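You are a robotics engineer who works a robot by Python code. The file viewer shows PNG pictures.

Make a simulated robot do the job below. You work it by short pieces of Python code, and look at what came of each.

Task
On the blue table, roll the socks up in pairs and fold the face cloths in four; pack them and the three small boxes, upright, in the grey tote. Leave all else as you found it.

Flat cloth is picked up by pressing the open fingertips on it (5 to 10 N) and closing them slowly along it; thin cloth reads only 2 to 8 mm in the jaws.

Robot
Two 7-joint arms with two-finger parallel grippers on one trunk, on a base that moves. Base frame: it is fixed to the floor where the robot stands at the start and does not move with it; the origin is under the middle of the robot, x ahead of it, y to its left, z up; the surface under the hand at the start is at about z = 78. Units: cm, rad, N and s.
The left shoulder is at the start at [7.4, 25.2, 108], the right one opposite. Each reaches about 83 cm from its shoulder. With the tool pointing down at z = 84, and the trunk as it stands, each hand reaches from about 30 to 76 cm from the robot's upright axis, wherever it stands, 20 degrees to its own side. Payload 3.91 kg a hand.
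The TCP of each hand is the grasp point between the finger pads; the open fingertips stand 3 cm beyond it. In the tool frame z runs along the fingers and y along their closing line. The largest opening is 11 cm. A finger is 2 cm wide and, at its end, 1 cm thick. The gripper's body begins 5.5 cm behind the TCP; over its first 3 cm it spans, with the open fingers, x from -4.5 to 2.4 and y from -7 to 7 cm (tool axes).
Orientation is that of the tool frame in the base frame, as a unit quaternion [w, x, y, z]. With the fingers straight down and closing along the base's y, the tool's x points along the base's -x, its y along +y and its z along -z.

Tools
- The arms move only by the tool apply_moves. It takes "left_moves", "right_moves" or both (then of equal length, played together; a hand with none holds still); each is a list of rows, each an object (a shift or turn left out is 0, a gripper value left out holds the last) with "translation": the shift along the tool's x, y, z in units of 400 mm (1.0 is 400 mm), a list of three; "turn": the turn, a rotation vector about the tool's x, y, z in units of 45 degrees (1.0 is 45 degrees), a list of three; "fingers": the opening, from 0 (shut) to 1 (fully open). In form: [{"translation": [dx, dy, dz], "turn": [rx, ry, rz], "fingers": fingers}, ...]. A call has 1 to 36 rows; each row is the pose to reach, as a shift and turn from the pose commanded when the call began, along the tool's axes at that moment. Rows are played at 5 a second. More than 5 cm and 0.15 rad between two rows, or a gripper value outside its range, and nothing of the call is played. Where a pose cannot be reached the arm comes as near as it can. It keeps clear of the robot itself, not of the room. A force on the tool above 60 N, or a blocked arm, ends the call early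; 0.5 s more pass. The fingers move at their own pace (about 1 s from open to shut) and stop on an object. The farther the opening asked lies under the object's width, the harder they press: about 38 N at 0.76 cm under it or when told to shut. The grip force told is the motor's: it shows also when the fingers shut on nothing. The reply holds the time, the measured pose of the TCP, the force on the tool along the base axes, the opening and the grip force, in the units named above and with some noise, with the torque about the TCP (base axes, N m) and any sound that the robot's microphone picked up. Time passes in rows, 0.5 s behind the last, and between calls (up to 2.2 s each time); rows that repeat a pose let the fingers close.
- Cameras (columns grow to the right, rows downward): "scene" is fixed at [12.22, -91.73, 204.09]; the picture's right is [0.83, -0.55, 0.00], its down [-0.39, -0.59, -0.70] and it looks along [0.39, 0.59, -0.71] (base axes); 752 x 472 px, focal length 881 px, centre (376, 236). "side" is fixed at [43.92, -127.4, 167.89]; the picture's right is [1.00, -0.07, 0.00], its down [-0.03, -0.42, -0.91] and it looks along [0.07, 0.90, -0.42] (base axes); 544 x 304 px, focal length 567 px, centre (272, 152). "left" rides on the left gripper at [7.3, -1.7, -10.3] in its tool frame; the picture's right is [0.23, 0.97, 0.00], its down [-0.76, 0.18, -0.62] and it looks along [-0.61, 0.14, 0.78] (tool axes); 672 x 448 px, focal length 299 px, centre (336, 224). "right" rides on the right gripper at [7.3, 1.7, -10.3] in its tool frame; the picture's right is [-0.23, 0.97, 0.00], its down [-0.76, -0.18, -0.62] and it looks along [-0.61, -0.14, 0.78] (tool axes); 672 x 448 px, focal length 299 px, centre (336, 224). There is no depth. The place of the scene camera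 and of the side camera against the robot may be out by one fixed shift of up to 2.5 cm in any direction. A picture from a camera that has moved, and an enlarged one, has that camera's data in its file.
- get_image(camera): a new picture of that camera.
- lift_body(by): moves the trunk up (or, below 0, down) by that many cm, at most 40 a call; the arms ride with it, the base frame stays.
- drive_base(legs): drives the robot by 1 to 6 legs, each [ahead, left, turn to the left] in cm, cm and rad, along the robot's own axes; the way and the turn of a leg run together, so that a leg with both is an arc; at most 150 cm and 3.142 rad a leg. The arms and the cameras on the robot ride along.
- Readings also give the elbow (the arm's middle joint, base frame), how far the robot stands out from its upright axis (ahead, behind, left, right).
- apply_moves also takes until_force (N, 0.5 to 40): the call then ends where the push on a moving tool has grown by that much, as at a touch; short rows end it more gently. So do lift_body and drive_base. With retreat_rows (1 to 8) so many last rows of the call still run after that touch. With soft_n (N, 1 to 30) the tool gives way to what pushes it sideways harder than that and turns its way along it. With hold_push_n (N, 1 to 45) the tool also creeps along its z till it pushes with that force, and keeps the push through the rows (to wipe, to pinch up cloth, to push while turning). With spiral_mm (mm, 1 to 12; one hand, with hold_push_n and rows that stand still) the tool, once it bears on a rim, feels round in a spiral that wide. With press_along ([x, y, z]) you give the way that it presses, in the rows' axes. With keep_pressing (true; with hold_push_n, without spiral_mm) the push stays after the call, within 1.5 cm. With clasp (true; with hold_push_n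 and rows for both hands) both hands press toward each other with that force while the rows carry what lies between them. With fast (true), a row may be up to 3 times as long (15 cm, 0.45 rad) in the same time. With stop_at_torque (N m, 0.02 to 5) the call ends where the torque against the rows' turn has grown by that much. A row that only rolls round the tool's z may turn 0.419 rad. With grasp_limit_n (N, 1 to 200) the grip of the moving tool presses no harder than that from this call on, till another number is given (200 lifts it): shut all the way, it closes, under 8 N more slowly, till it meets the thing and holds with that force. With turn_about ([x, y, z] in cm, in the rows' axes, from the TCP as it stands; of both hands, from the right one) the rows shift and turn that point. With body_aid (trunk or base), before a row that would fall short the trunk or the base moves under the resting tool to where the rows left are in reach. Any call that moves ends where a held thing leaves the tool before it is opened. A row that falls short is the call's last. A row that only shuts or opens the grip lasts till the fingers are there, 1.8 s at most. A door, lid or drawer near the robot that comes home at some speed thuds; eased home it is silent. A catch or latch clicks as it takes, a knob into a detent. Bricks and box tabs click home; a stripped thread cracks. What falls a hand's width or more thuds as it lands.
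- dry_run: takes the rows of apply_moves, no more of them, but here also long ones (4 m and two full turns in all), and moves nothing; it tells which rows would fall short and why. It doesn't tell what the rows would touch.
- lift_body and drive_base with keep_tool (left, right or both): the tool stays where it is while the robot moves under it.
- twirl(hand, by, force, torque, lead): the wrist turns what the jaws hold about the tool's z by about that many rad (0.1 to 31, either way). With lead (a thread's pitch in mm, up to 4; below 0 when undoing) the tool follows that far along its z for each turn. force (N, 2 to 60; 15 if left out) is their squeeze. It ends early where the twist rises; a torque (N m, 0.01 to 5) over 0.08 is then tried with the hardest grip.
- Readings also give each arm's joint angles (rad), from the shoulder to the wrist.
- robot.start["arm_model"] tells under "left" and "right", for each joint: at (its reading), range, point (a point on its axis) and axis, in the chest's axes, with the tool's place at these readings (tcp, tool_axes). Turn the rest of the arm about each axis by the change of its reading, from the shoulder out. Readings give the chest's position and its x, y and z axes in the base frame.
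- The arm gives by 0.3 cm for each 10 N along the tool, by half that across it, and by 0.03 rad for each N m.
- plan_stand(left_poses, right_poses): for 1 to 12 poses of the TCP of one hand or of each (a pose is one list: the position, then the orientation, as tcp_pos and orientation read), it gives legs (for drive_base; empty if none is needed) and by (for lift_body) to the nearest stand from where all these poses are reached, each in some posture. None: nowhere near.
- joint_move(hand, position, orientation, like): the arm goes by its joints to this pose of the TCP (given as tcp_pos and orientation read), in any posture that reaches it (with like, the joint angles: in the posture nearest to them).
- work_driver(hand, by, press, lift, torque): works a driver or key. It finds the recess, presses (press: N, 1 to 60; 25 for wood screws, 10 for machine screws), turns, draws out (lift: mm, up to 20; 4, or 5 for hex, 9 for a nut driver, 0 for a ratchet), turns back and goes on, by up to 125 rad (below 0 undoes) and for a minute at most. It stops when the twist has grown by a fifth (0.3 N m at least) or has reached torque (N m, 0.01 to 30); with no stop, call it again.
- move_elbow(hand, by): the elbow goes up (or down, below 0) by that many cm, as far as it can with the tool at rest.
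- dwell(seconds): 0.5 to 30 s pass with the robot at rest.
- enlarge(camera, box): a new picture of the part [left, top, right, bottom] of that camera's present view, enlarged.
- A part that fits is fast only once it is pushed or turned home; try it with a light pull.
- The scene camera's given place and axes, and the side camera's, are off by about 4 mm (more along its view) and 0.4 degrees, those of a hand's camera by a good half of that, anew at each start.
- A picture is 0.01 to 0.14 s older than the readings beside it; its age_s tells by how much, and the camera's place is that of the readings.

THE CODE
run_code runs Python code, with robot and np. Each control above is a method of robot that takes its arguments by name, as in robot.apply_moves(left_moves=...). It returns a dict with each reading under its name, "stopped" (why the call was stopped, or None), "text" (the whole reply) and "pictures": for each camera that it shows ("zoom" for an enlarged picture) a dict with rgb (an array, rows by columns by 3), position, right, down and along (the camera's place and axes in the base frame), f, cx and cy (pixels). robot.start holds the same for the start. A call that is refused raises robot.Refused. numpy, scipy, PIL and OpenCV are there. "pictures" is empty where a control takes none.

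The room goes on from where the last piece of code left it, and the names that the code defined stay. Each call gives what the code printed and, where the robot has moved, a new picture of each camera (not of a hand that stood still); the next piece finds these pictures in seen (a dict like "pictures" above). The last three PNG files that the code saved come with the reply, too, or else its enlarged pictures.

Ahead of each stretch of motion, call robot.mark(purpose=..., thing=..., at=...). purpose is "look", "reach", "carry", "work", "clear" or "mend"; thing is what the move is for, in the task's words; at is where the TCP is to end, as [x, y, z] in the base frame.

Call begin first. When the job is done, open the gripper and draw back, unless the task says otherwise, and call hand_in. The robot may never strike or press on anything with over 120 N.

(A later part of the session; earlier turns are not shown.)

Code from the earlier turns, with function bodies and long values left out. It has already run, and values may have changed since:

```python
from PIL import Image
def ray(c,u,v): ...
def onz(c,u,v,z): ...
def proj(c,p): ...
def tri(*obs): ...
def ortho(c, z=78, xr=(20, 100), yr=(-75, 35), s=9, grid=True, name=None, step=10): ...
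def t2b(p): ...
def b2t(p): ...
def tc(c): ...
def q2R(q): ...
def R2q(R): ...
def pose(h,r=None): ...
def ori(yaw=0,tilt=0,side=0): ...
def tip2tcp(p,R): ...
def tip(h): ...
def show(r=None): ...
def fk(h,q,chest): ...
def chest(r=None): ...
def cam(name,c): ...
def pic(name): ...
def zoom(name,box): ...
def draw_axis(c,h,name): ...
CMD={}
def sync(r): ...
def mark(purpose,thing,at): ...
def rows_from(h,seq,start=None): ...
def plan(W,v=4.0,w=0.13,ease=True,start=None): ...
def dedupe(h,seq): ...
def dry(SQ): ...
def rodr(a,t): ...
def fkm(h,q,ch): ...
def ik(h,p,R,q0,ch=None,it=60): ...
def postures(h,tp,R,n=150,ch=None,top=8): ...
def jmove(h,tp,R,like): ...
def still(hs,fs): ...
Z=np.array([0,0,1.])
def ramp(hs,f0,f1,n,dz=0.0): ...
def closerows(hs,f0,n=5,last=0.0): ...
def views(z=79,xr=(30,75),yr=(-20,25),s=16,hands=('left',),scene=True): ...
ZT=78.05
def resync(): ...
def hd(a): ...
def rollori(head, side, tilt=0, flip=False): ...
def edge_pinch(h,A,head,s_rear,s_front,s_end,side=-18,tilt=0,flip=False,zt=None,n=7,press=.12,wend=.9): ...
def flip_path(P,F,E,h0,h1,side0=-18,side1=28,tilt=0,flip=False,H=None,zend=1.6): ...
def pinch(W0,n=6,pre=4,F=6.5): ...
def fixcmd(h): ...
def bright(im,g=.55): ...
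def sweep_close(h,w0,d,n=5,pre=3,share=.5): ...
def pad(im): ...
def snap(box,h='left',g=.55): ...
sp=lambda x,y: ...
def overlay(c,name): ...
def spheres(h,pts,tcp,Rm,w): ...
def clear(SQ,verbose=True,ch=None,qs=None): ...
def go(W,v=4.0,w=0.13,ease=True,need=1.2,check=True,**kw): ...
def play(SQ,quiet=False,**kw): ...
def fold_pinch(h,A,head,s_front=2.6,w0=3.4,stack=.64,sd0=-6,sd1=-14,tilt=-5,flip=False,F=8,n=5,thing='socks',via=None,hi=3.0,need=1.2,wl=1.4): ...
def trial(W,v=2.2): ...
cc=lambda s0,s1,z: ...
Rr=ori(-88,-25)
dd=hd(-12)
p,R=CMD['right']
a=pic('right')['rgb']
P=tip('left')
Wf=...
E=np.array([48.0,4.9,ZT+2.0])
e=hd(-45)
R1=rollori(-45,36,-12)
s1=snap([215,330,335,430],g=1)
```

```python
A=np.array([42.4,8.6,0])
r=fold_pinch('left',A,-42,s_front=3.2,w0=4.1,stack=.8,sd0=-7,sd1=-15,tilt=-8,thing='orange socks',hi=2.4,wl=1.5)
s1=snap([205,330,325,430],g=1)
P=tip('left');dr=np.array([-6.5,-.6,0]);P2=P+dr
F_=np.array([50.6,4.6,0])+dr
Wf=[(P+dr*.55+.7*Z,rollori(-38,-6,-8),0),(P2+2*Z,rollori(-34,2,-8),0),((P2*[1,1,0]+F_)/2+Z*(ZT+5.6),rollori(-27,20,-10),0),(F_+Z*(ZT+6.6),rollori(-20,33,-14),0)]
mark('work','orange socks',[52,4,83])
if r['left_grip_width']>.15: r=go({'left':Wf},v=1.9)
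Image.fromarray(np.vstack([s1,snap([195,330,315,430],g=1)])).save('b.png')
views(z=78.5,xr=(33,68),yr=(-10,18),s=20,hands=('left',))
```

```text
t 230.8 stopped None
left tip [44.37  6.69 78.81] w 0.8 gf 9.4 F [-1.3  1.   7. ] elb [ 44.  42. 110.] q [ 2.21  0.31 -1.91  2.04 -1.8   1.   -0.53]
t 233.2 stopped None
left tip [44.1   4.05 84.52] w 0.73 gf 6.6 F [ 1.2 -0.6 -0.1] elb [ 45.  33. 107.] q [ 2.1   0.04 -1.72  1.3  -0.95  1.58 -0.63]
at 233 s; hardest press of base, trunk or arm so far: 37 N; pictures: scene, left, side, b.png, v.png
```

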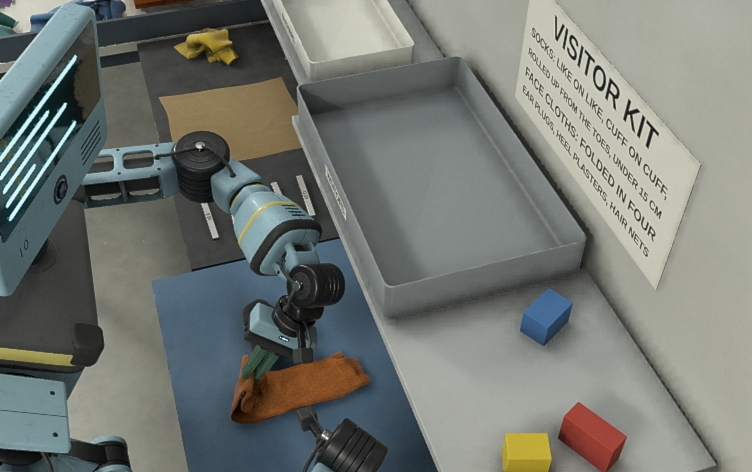

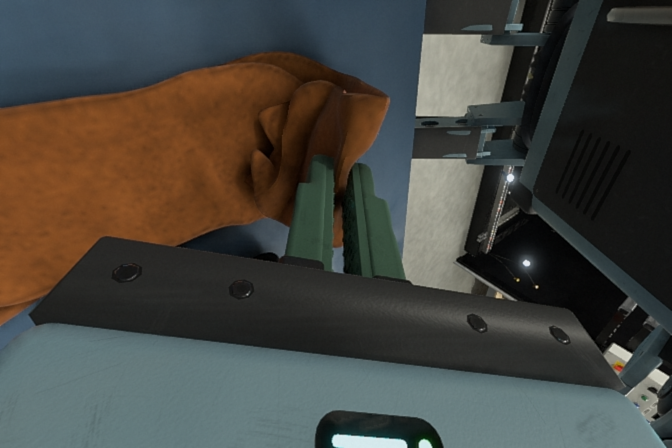

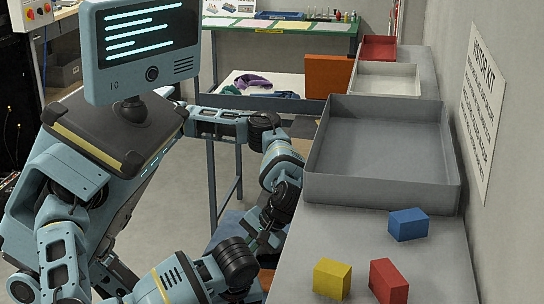

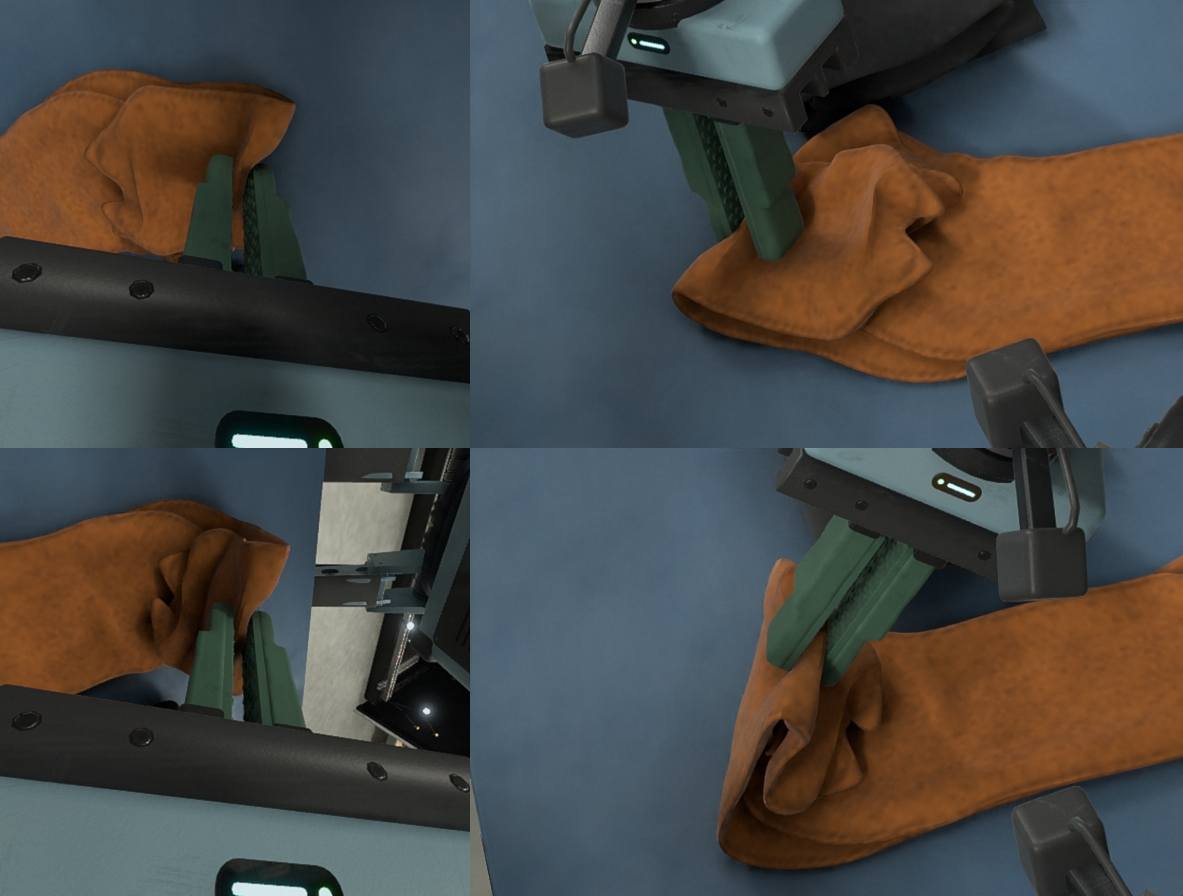

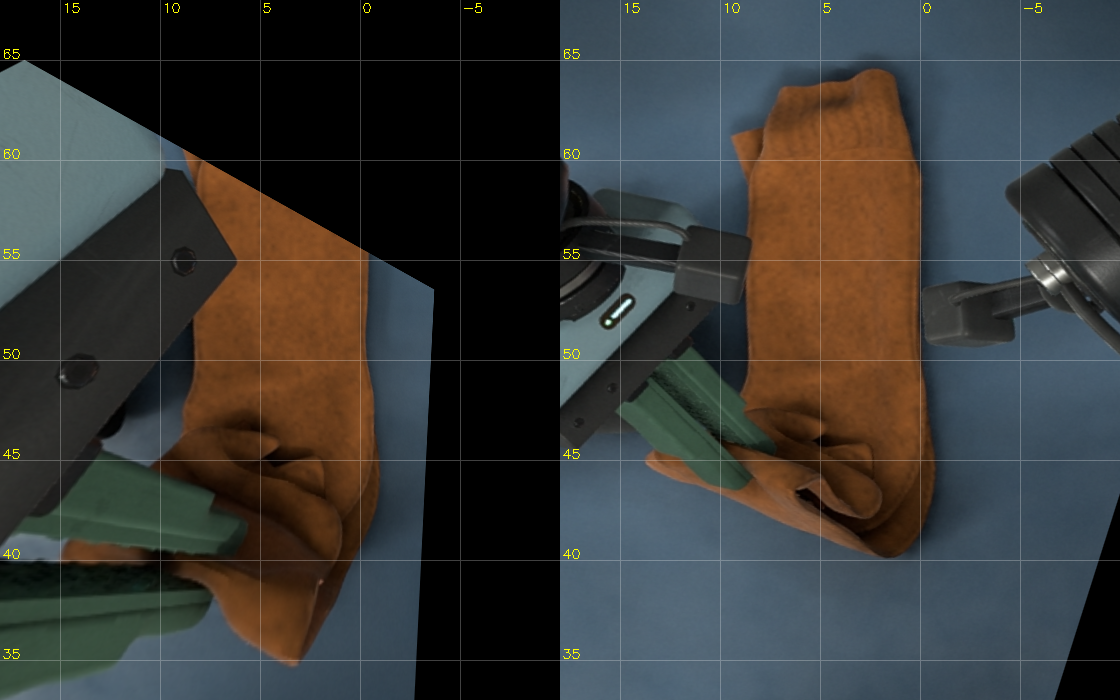

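```python
resync()
E=np.array([49.6,4.0,ZT+2.3]);e=hd(-4)
r=go({'left':[(np.array([47.0,3.9,ZT+6.0]),rollori(-11,40,-18),0),(np.array([49.3,4.0,ZT+4.2]),rollori(-5,41,-20),0),(E,rollori(-4,38,-20),0)]},v=1.6)
s1=snap([215,330,335,430],g=1)
mark('clear','orange socks',[46,4,87])
r=go({'left':[(E+.3*e+.1*Z,rollori(-4,38,-22),1.8),(E+1.0*e+1.3*Z,rollori(-4,33,-22),2.2),(E-1.2*e+2.8*Z,rollori(-6,12,-16),3),(E-4.5*e+3.4*Z,rollori(-10,-8,-8),4)]},v=2.2)
Image.fromarray(np.vstack([s1,snap([215,330,335,430],g=1)])).save('b.png')
views(z=79.6,xr=(36,68),yr=(-8,18),s=22,hands=('left',))
```

```text
t 235.2 stopped None
left tip [49.61  3.98 80.38] w 0.73 gf 6.9 F [ 1.6 -0.9  1. ] elb [ 44.  35. 103.] q [ 1.96  0.09 -1.7   1.09 -0.9   1.49 -0.61]
t 239.0 stopped None
left tip [45.07  4.35 83.79] w 3.92 gf 0.1 F [-0.3 -0.1  0.2] elb [ 44.  37. 116.] q [ 2.41  0.15 -1.92  1.94 -1.55  1.05  0.02]
at 239 s; hardest press of base, trunk or arm so far: 37 N; pictures: scene, left, side, b.png, v.png
```

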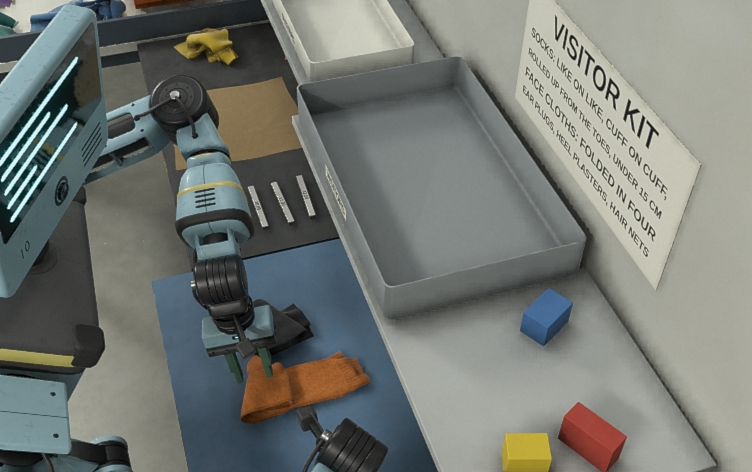

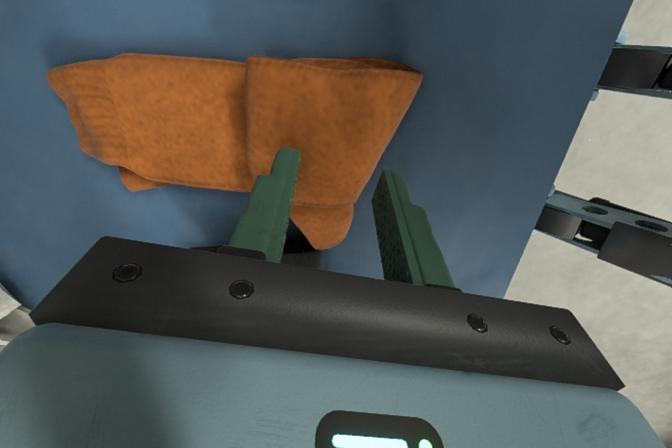

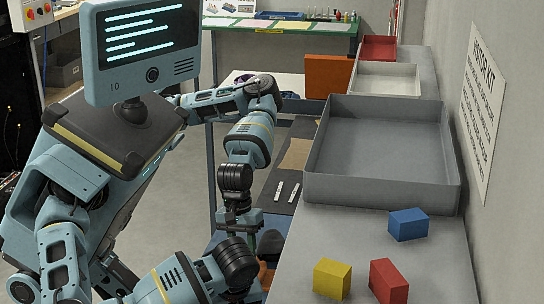

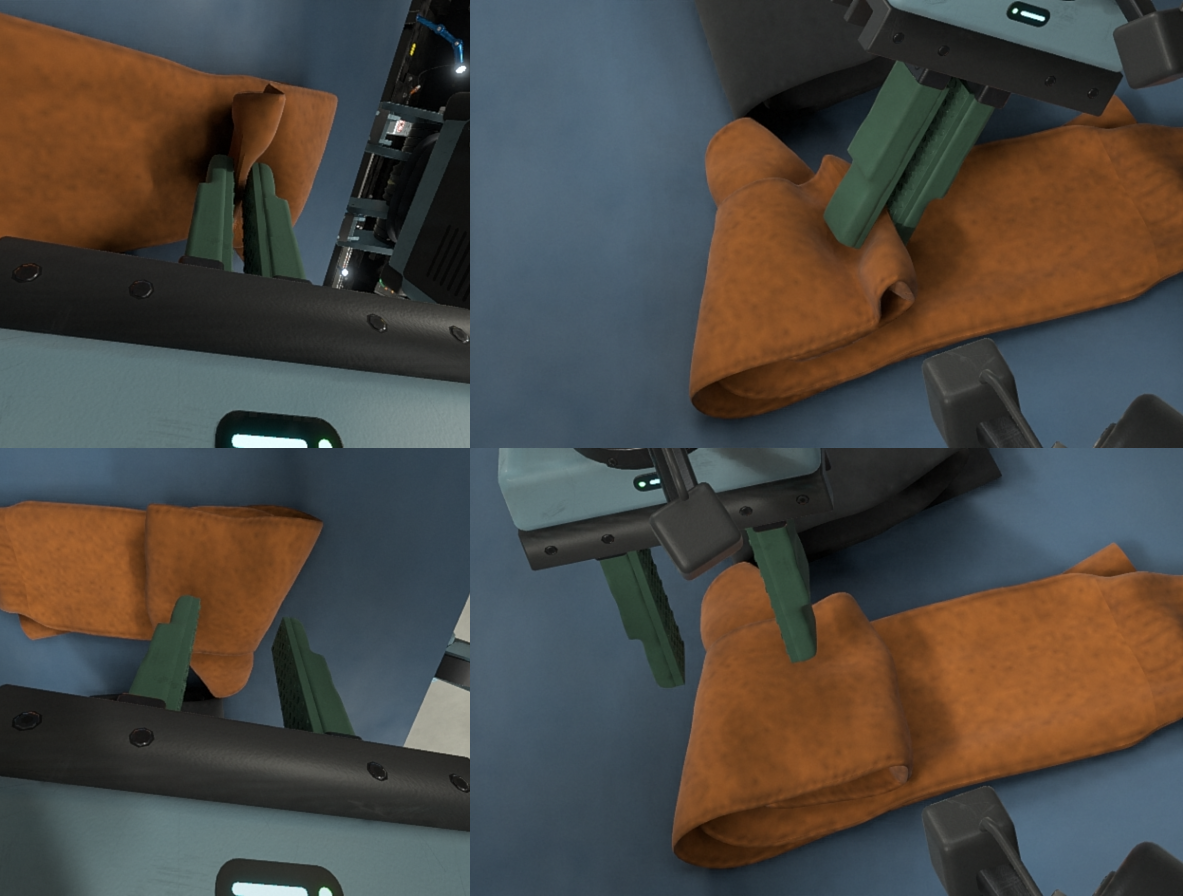

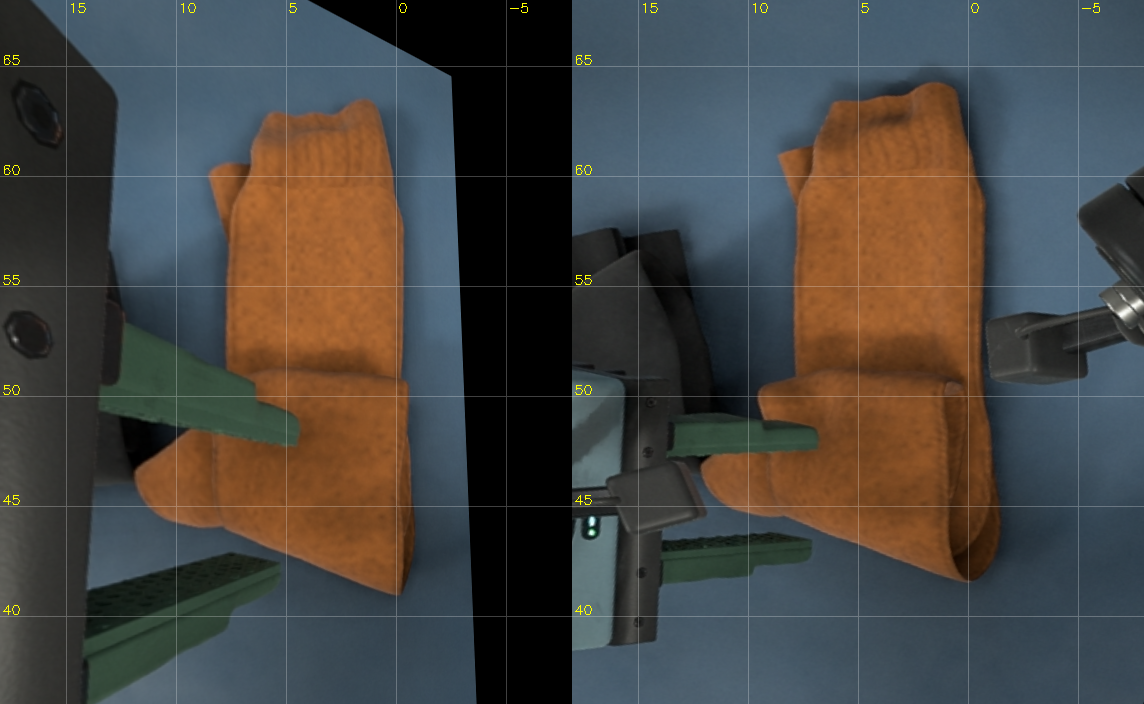

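```python
A=np.array([42.8,4.2,0])
r=fold_pinch('left',A,-15,s_front=3.1,w0=4.1,stack=1.1,sd0=-10,sd1=-16,tilt=-8,thing='orange socks',hi=2.0,wl=1.6)
s1=snap([215,330,335,430],g=1)
P=tip('left');dr=np.array([-5.5,-.6,0]);P2=P+dr
F_=np.array([51.6,3.4,0])+dr
Wf=[(P+dr*.55+.7*Z,rollori(-12,-7,-8),0),(P2+2*Z,rollori(-9,1,-8),0),((P2*[1,1,0]+F_)/2+Z*(ZT+5.3),rollori(-5,20,-10),0),(F_+Z*(ZT+6.1),rollori(-2,32,-14),0)]
mark('work','orange socks',[53,3,83])
if r['left_grip_width']>.15: r=go({'left':Wf},v=1.9)
Image.fromarray(np.vstack([s1,snap([215,330,335,430],g=1)])).save('b.png')
views(z=78.5,xr=(36,66),yr=(-8,18),s=20,hands=('left',))
```

```text
t 243.1 stopped None
left tip [45.25  3.44 79.37] w 0.77 gf 34.5 F [-1.6  0.2  7.6] elb [ 44.  35. 114.] q [ 2.34  0.1  -2.01  1.99 -1.87  0.99  0.16]
t 245.8 stopped None
left tip [46.16  2.83 84.1 ] w 0.66 gf 30.8 F [ 1.4 -0.4  0. ] elb [ 45.  35. 107.] q [ 2.11  0.12 -1.73  1.35 -0.93  1.4  -0.4 ]
at 249 s; hardest press of base, trunk or arm so far: 37 N; pictures: scene, left, side, b.png, v.png
```

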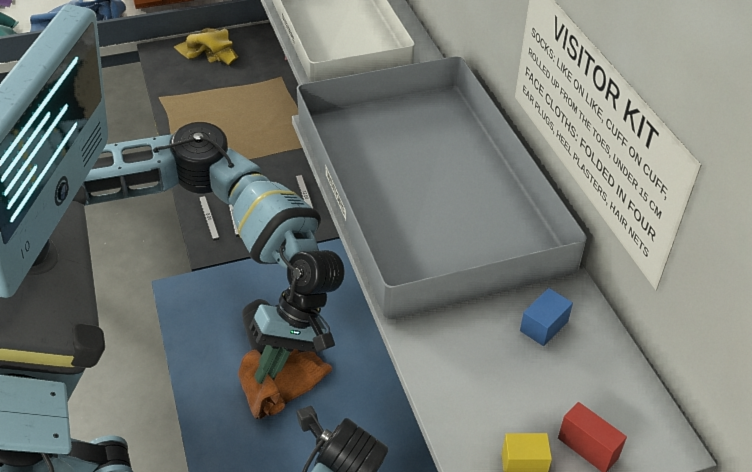

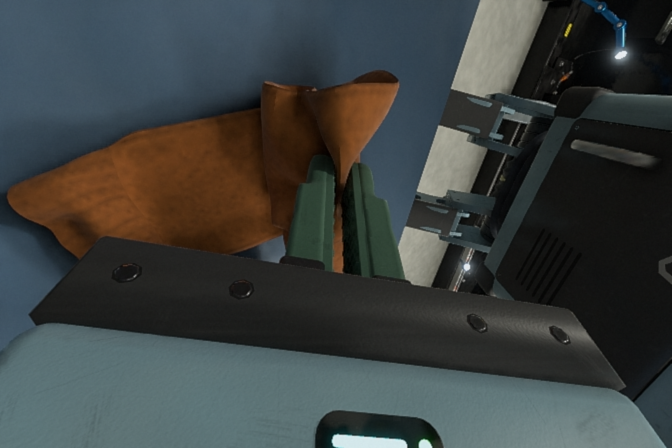

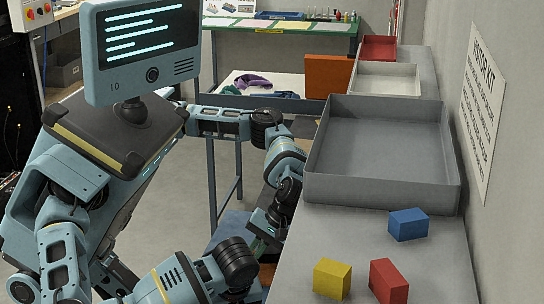

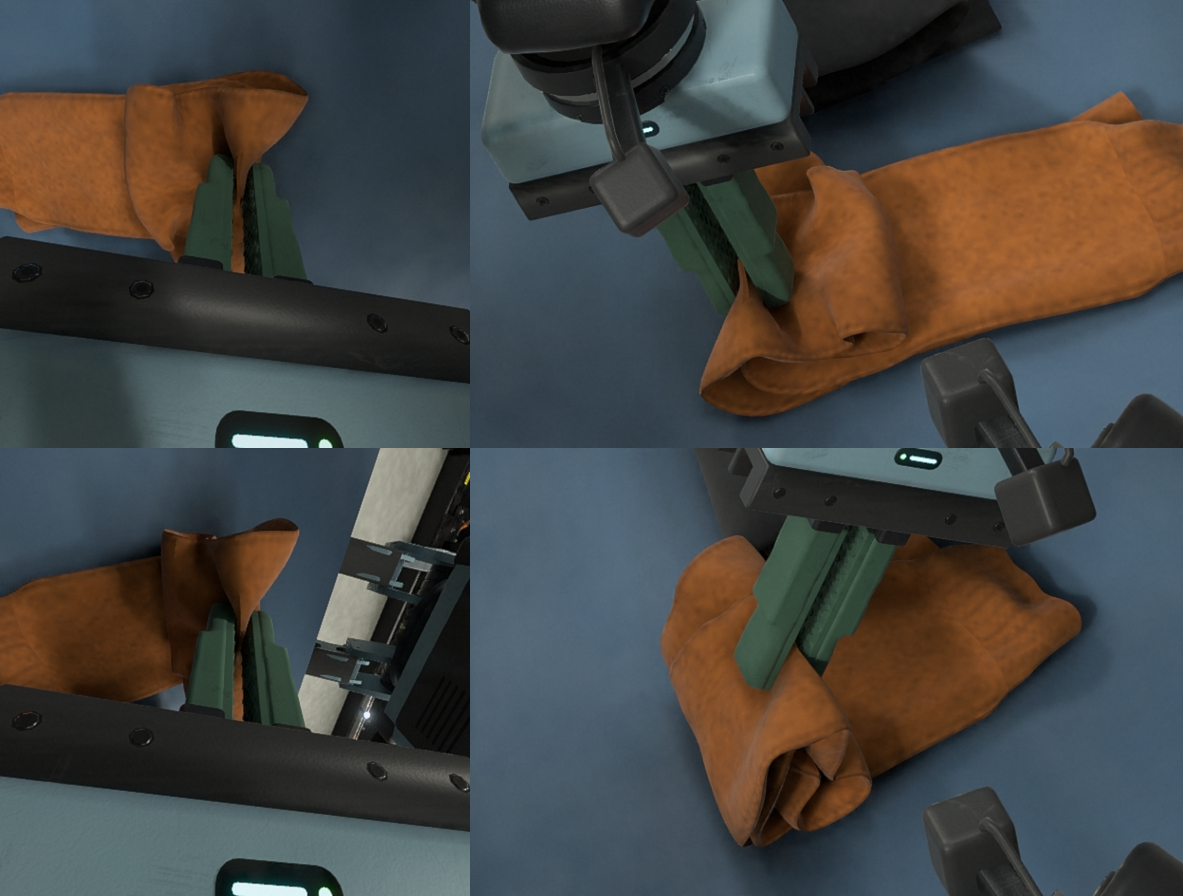

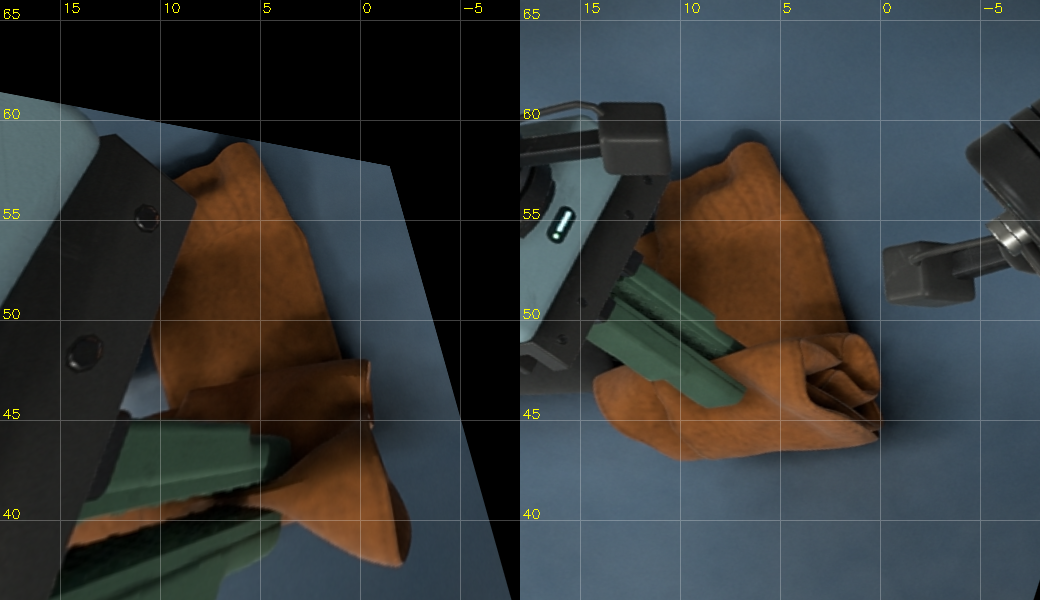

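```python
resync()
E=np.array([50.4,5.0,ZT+2.7]);e=hd(17)
r=go({'left':[(np.array([48.9,4.2,ZT+5.0]),rollori(10,37,-18),0),(E,rollori(17,38,-20),0)]},v=1.6)
s1=snap([215,325,335,425],g=1)
mark('clear','orange socks',[48,5,88])
r=go({'left':[(E+.3*e+.1*Z,rollori(17,38,-22),1.8),(E+1.0*e+1.3*Z,rollori(17,33,-22),2.4),(E-.8*e+2.8*Z,rollori(17,12,-16),4),(E-2.5*e+3.8*Z,rollori(17,-6,-8),7)]},v=2.2)
Image.fromarray(np.vstack([s1,snap([215,325,335,425],g=1)])).save('b.png')
views(z=79.8,xr=(38,64),yr=(-6,26),s=22,hands=('left',))
```

```text
t 254.2 stopped None
left tip [50.48  5.03 80.78] w 0.66 gf 30.4 F [ 1.6 -0.5  1.5] elb [ 44.  41. 103.] q [ 1.99  0.29 -1.71  1.37 -0.91  1.19 -0.28]
t 256.4 stopped None
left tip [48.04  4.28 84.56] w 7.0 gf 0.1 F [-0.3  0.   0.2] elb [ 43.  35. 118.] q [ 2.47  0.09 -1.97  1.84 -1.48  1.06  0.42]
at 256 s; hardest press of base, trunk or arm so far: 37 N; pictures: scene, left, side, b.png, v.png
```

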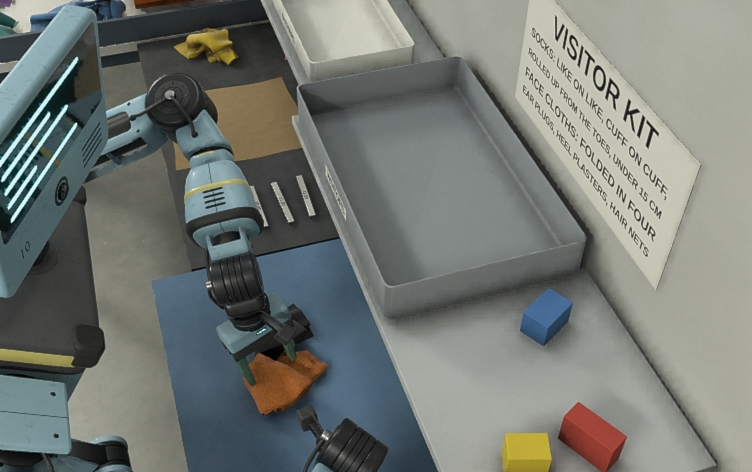

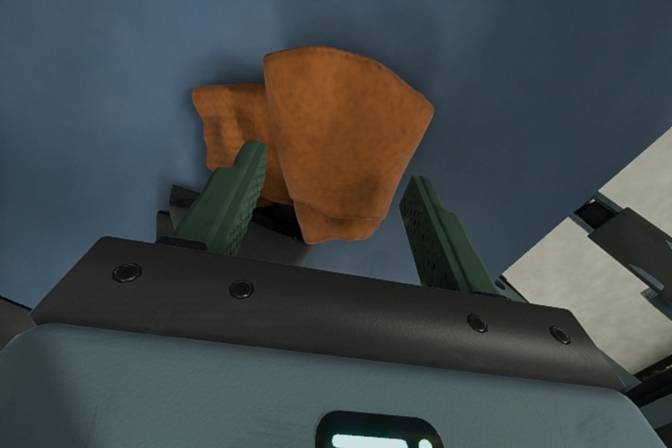

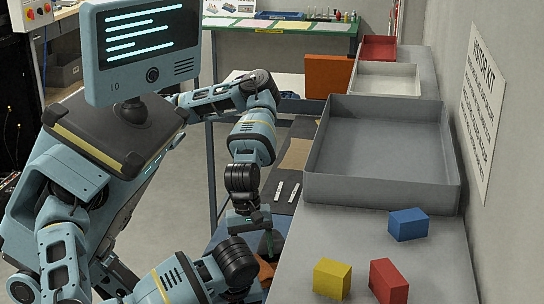

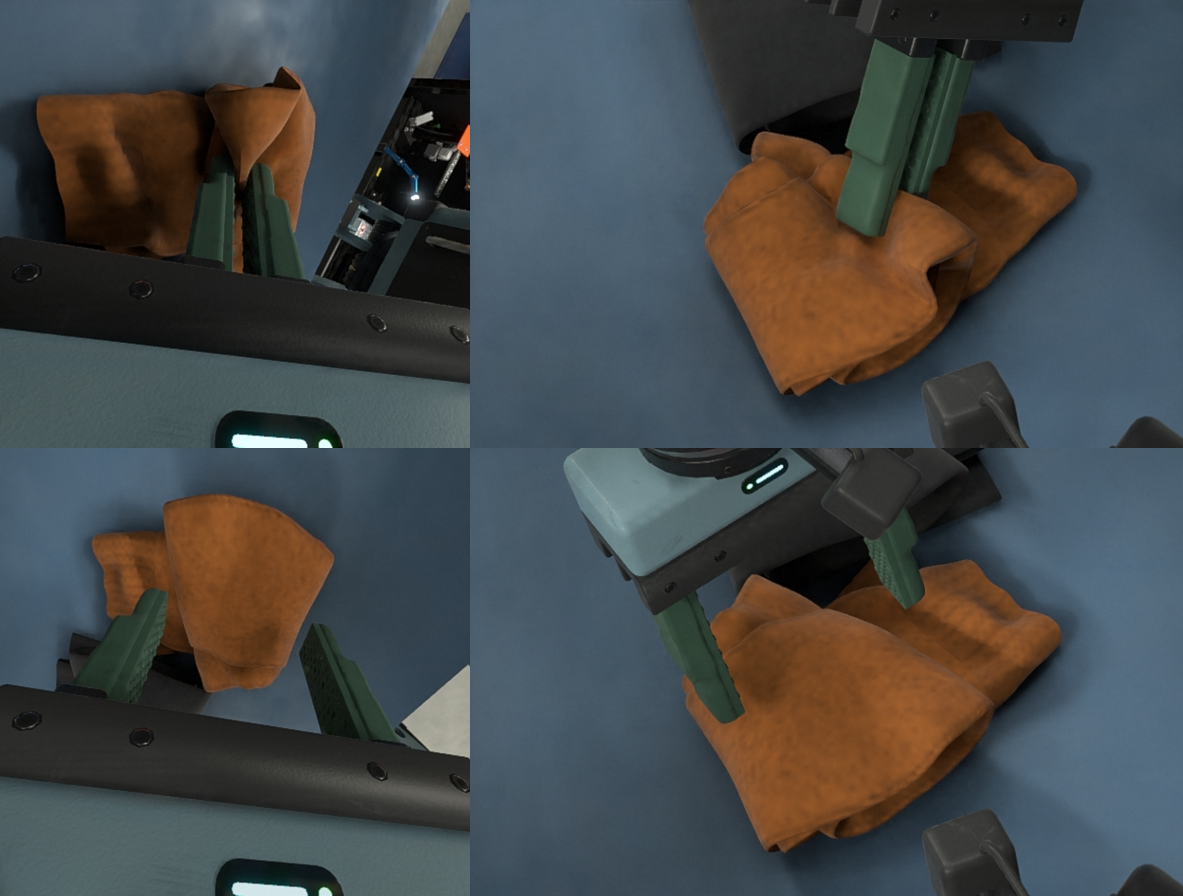

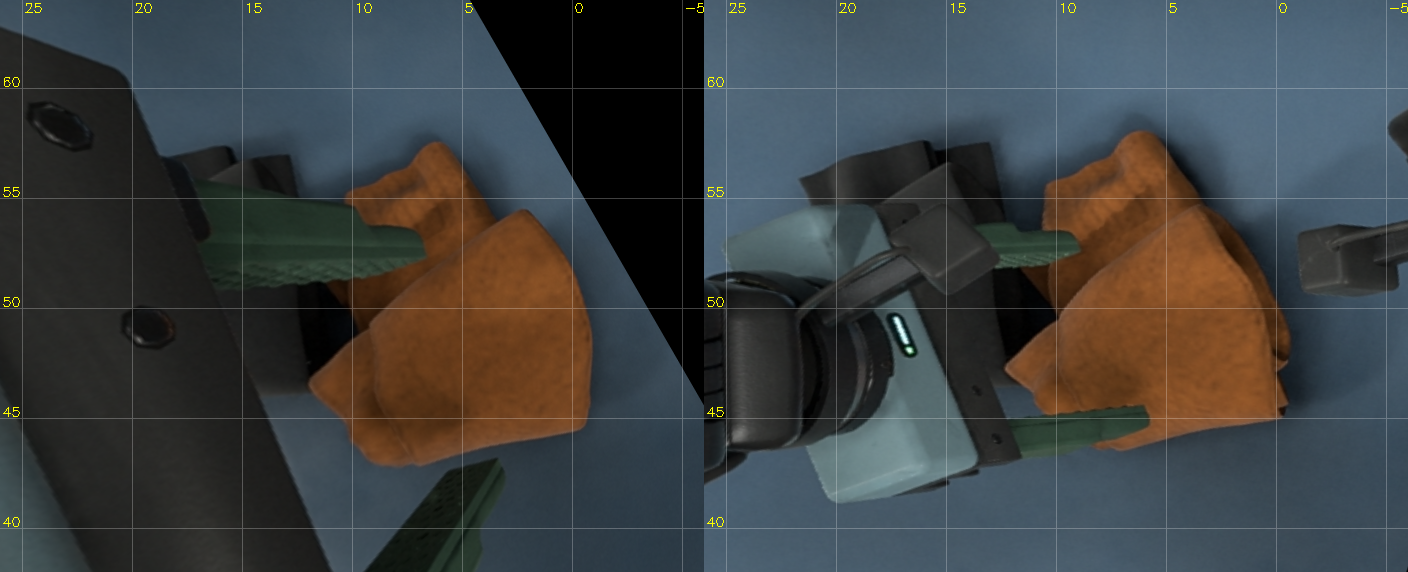

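```python
A=np.array([43.7,4.0,0])
r=fold_pinch('left',A,14,s_front=3.1,w0=4.1,stack=1.5,sd0=-13,sd1=-17,tilt=-8,thing='orange socks',hi=2.0,wl=1.7)
s1=snap([215,325,335,425],g=1)
P=tip('left');dr=np.array([-5.5,-4.5,0]);P2=P+dr
F_=np.array([52.0,6.0,0])+dr
Wf=[(P+dr*.55+.5*Z,rollori(16,-8,-8),0),(P2+1.6*Z,rollori(18,1,-8),0),((P2*[1,1,0]+F_)/2+Z*(ZT+5.0),rollori(21,20,-10),0),(F_+Z*(ZT+5.7),rollori(24,33,-14),0)]
mark('work','orange socks',[53,3,83])
if r['left_grip_width']>.15: r=go({'left':Wf},v=1.9)
Image.fromarray(np.vstack([s1,snap([225,345,345,445],g=1)])).save('b.png')
views(z=78.5,xr=(36,66),yr=(-10,16),s=20,hands=('left',))
```

```text
t 260.8 stopped None
left tip [46.12  4.61 79.6 ] w 0.88 gf 26.8 F [-2.2 -0.3  7. ] elb [ 43.  31. 118.] q [ 2.46 -0.02 -2.1   1.96 -1.8   1.02  0.71]
t 264.0 stopped None
left tip [46.59  1.42 83.67] w 0.8 gf 25.0 F [ 0.9 -0.8 -0.1] elb [ 45.  40. 106.] q [ 2.08  0.24 -1.71  1.54 -1.03  1.12  0.05]
at 264 s; hardest press of base, trunk or arm so far: 37 N; pictures: scene, left, side, b.png, v.png
```

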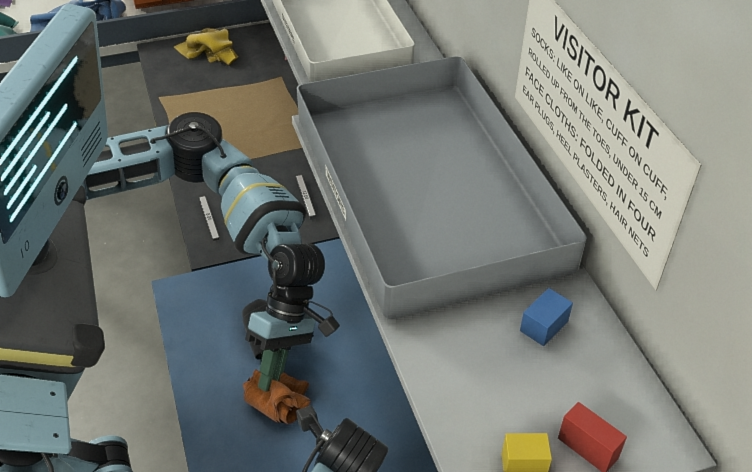

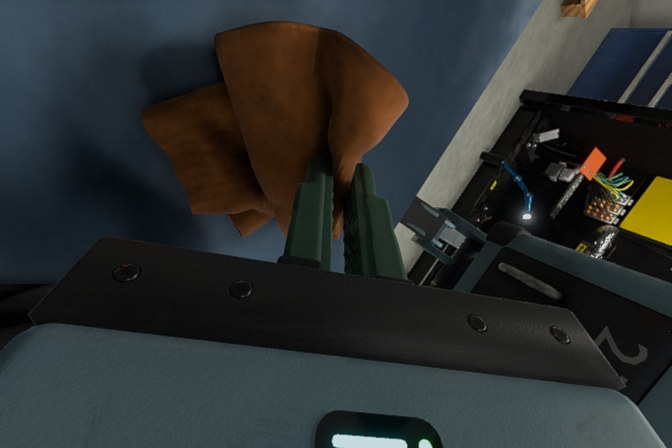

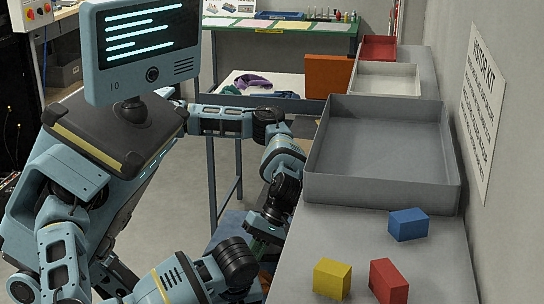

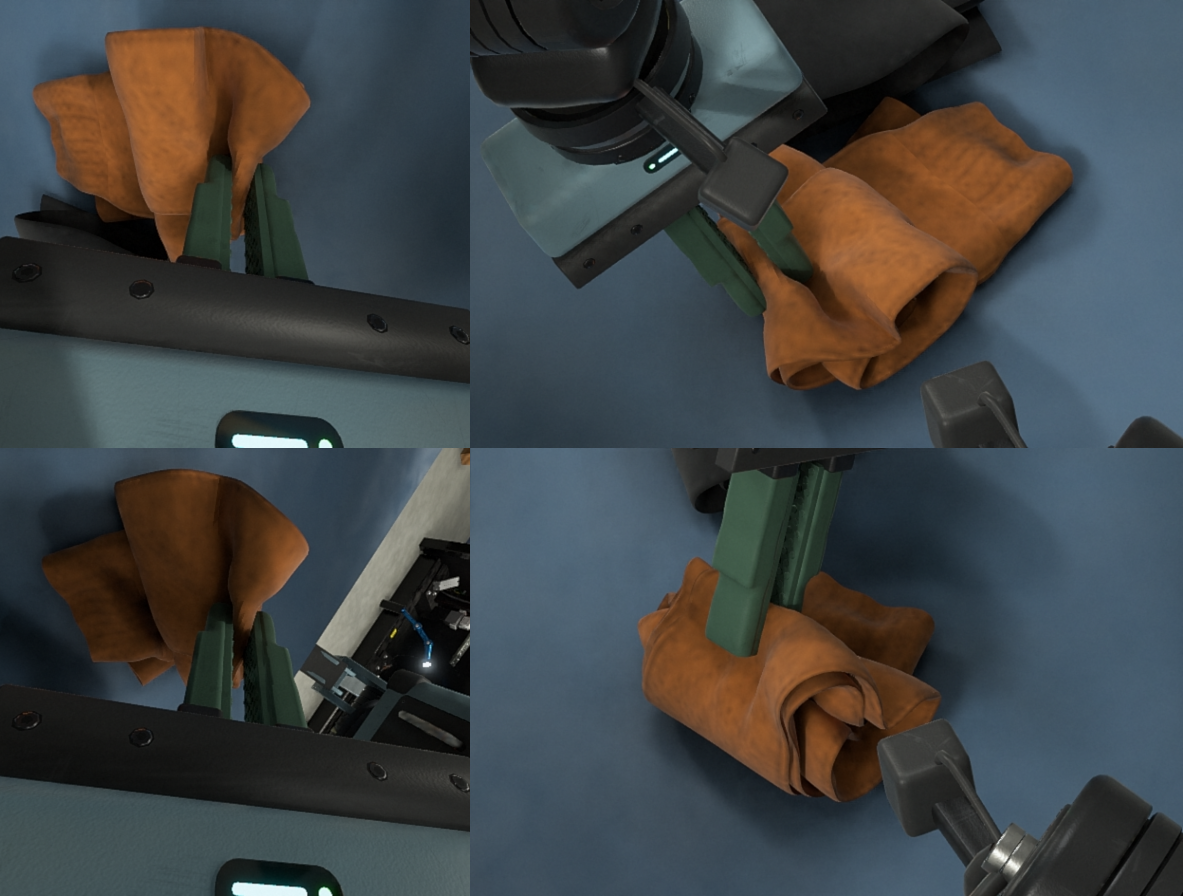

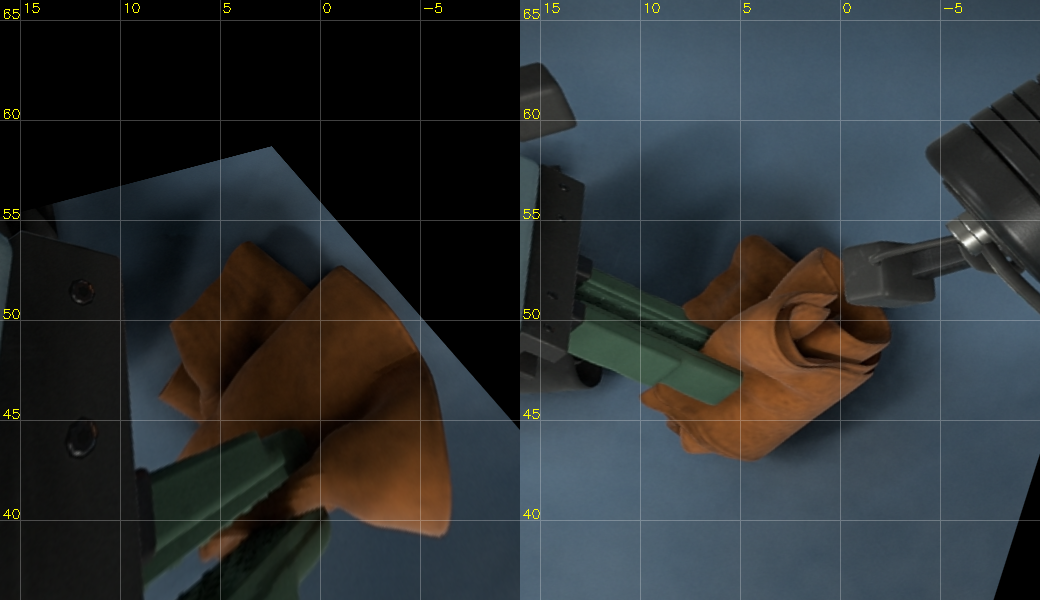

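```python
resync()
e=hd(42);P=tip('left');P[2]=ZT
r=go({'left':[(P+.8*e+Z*6.6,rollori(33,48,-12),0),(P+2.6*e+Z*6.3,rollori(40,58,-8),0)]},v=1.5)
Image.fromarray(snap([225,345,345,445],g=1)).save('b.png')
```

```text
t 265.6 stopped None
left tip [48.51  3.18 84.36] w 0.77 gf 23.4 F [ 2.  -0.9 -0.7] elb [ 43.  42. 101.] q [ 1.9   0.33 -1.6   1.37 -0.72  1.2  -0.02]
at 266 s; hardest press of base, trunk or arm so far: 37 N; pictures: scene, left, side, b.png
```

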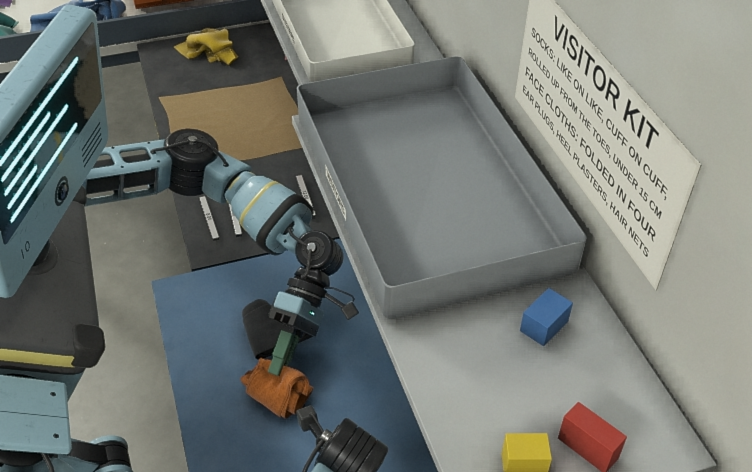

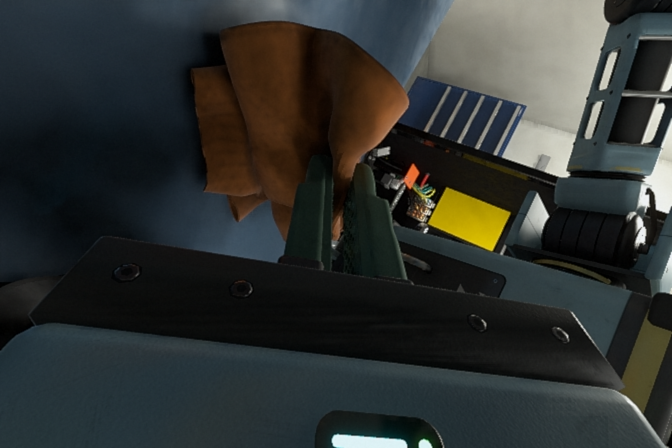

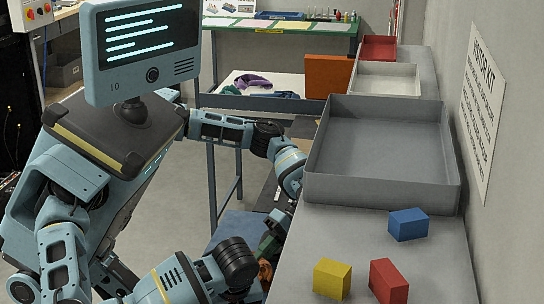

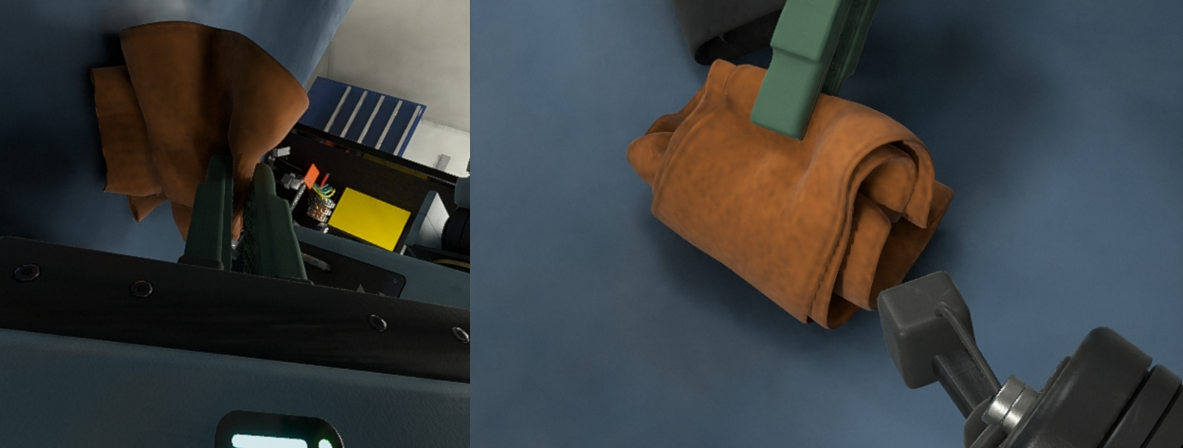

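```python
resync()
P=tip('left');P[2]=ZT;E=P+3.2*e+Z*3.1
r=go({'left':[(P+2.2*e+Z*5.0,rollori(40,54,-8),0),(E,rollori(40,44,-10),0)]},v=1.4)
s1=snap([235,345,355,445],g=1)
mark('clear','orange socks',[49,4,89])
r=go({'left':[(E+.3*e+.1*Z,rollori(40,44,-12),2),(E+1.3*e+1.3*Z,rollori(40,40,-14),2.8),(E+.2*e+3.2*Z,rollori(40,20,-12),5),(E-1.5*e+4.2*Z,rollori(40,0,-8),9)]},v=2.2)
Image.fromarray(np.vstack([s1,snap([235,345,355,445],g=1)])).save('b.png')
views(z=80,xr=(38,64),yr=(-6,26),s=22,hands=('left',))
```

```text
t 267.6 stopped None
left tip [50.82  5.36 81.34] w 0.77 gf 23.7 F [ 0.9 -0.3  2.6] elb [ 43.  43. 103.] q [ 1.98  0.36 -1.69  1.43 -0.89  1.11  0.03]
t 270.6 stopped None
left tip [49.75  4.33 85.42] w 8.96 gf 0.0 F [-0.6 -0.1  0.2] elb [ 43.  35. 118.] q [ 2.46  0.1  -1.96  1.74 -1.36  1.08  0.68]
at 271 s; hardest press of base, trunk or arm so far: 37 N; pictures: scene, left, side, b.png, v.png
```

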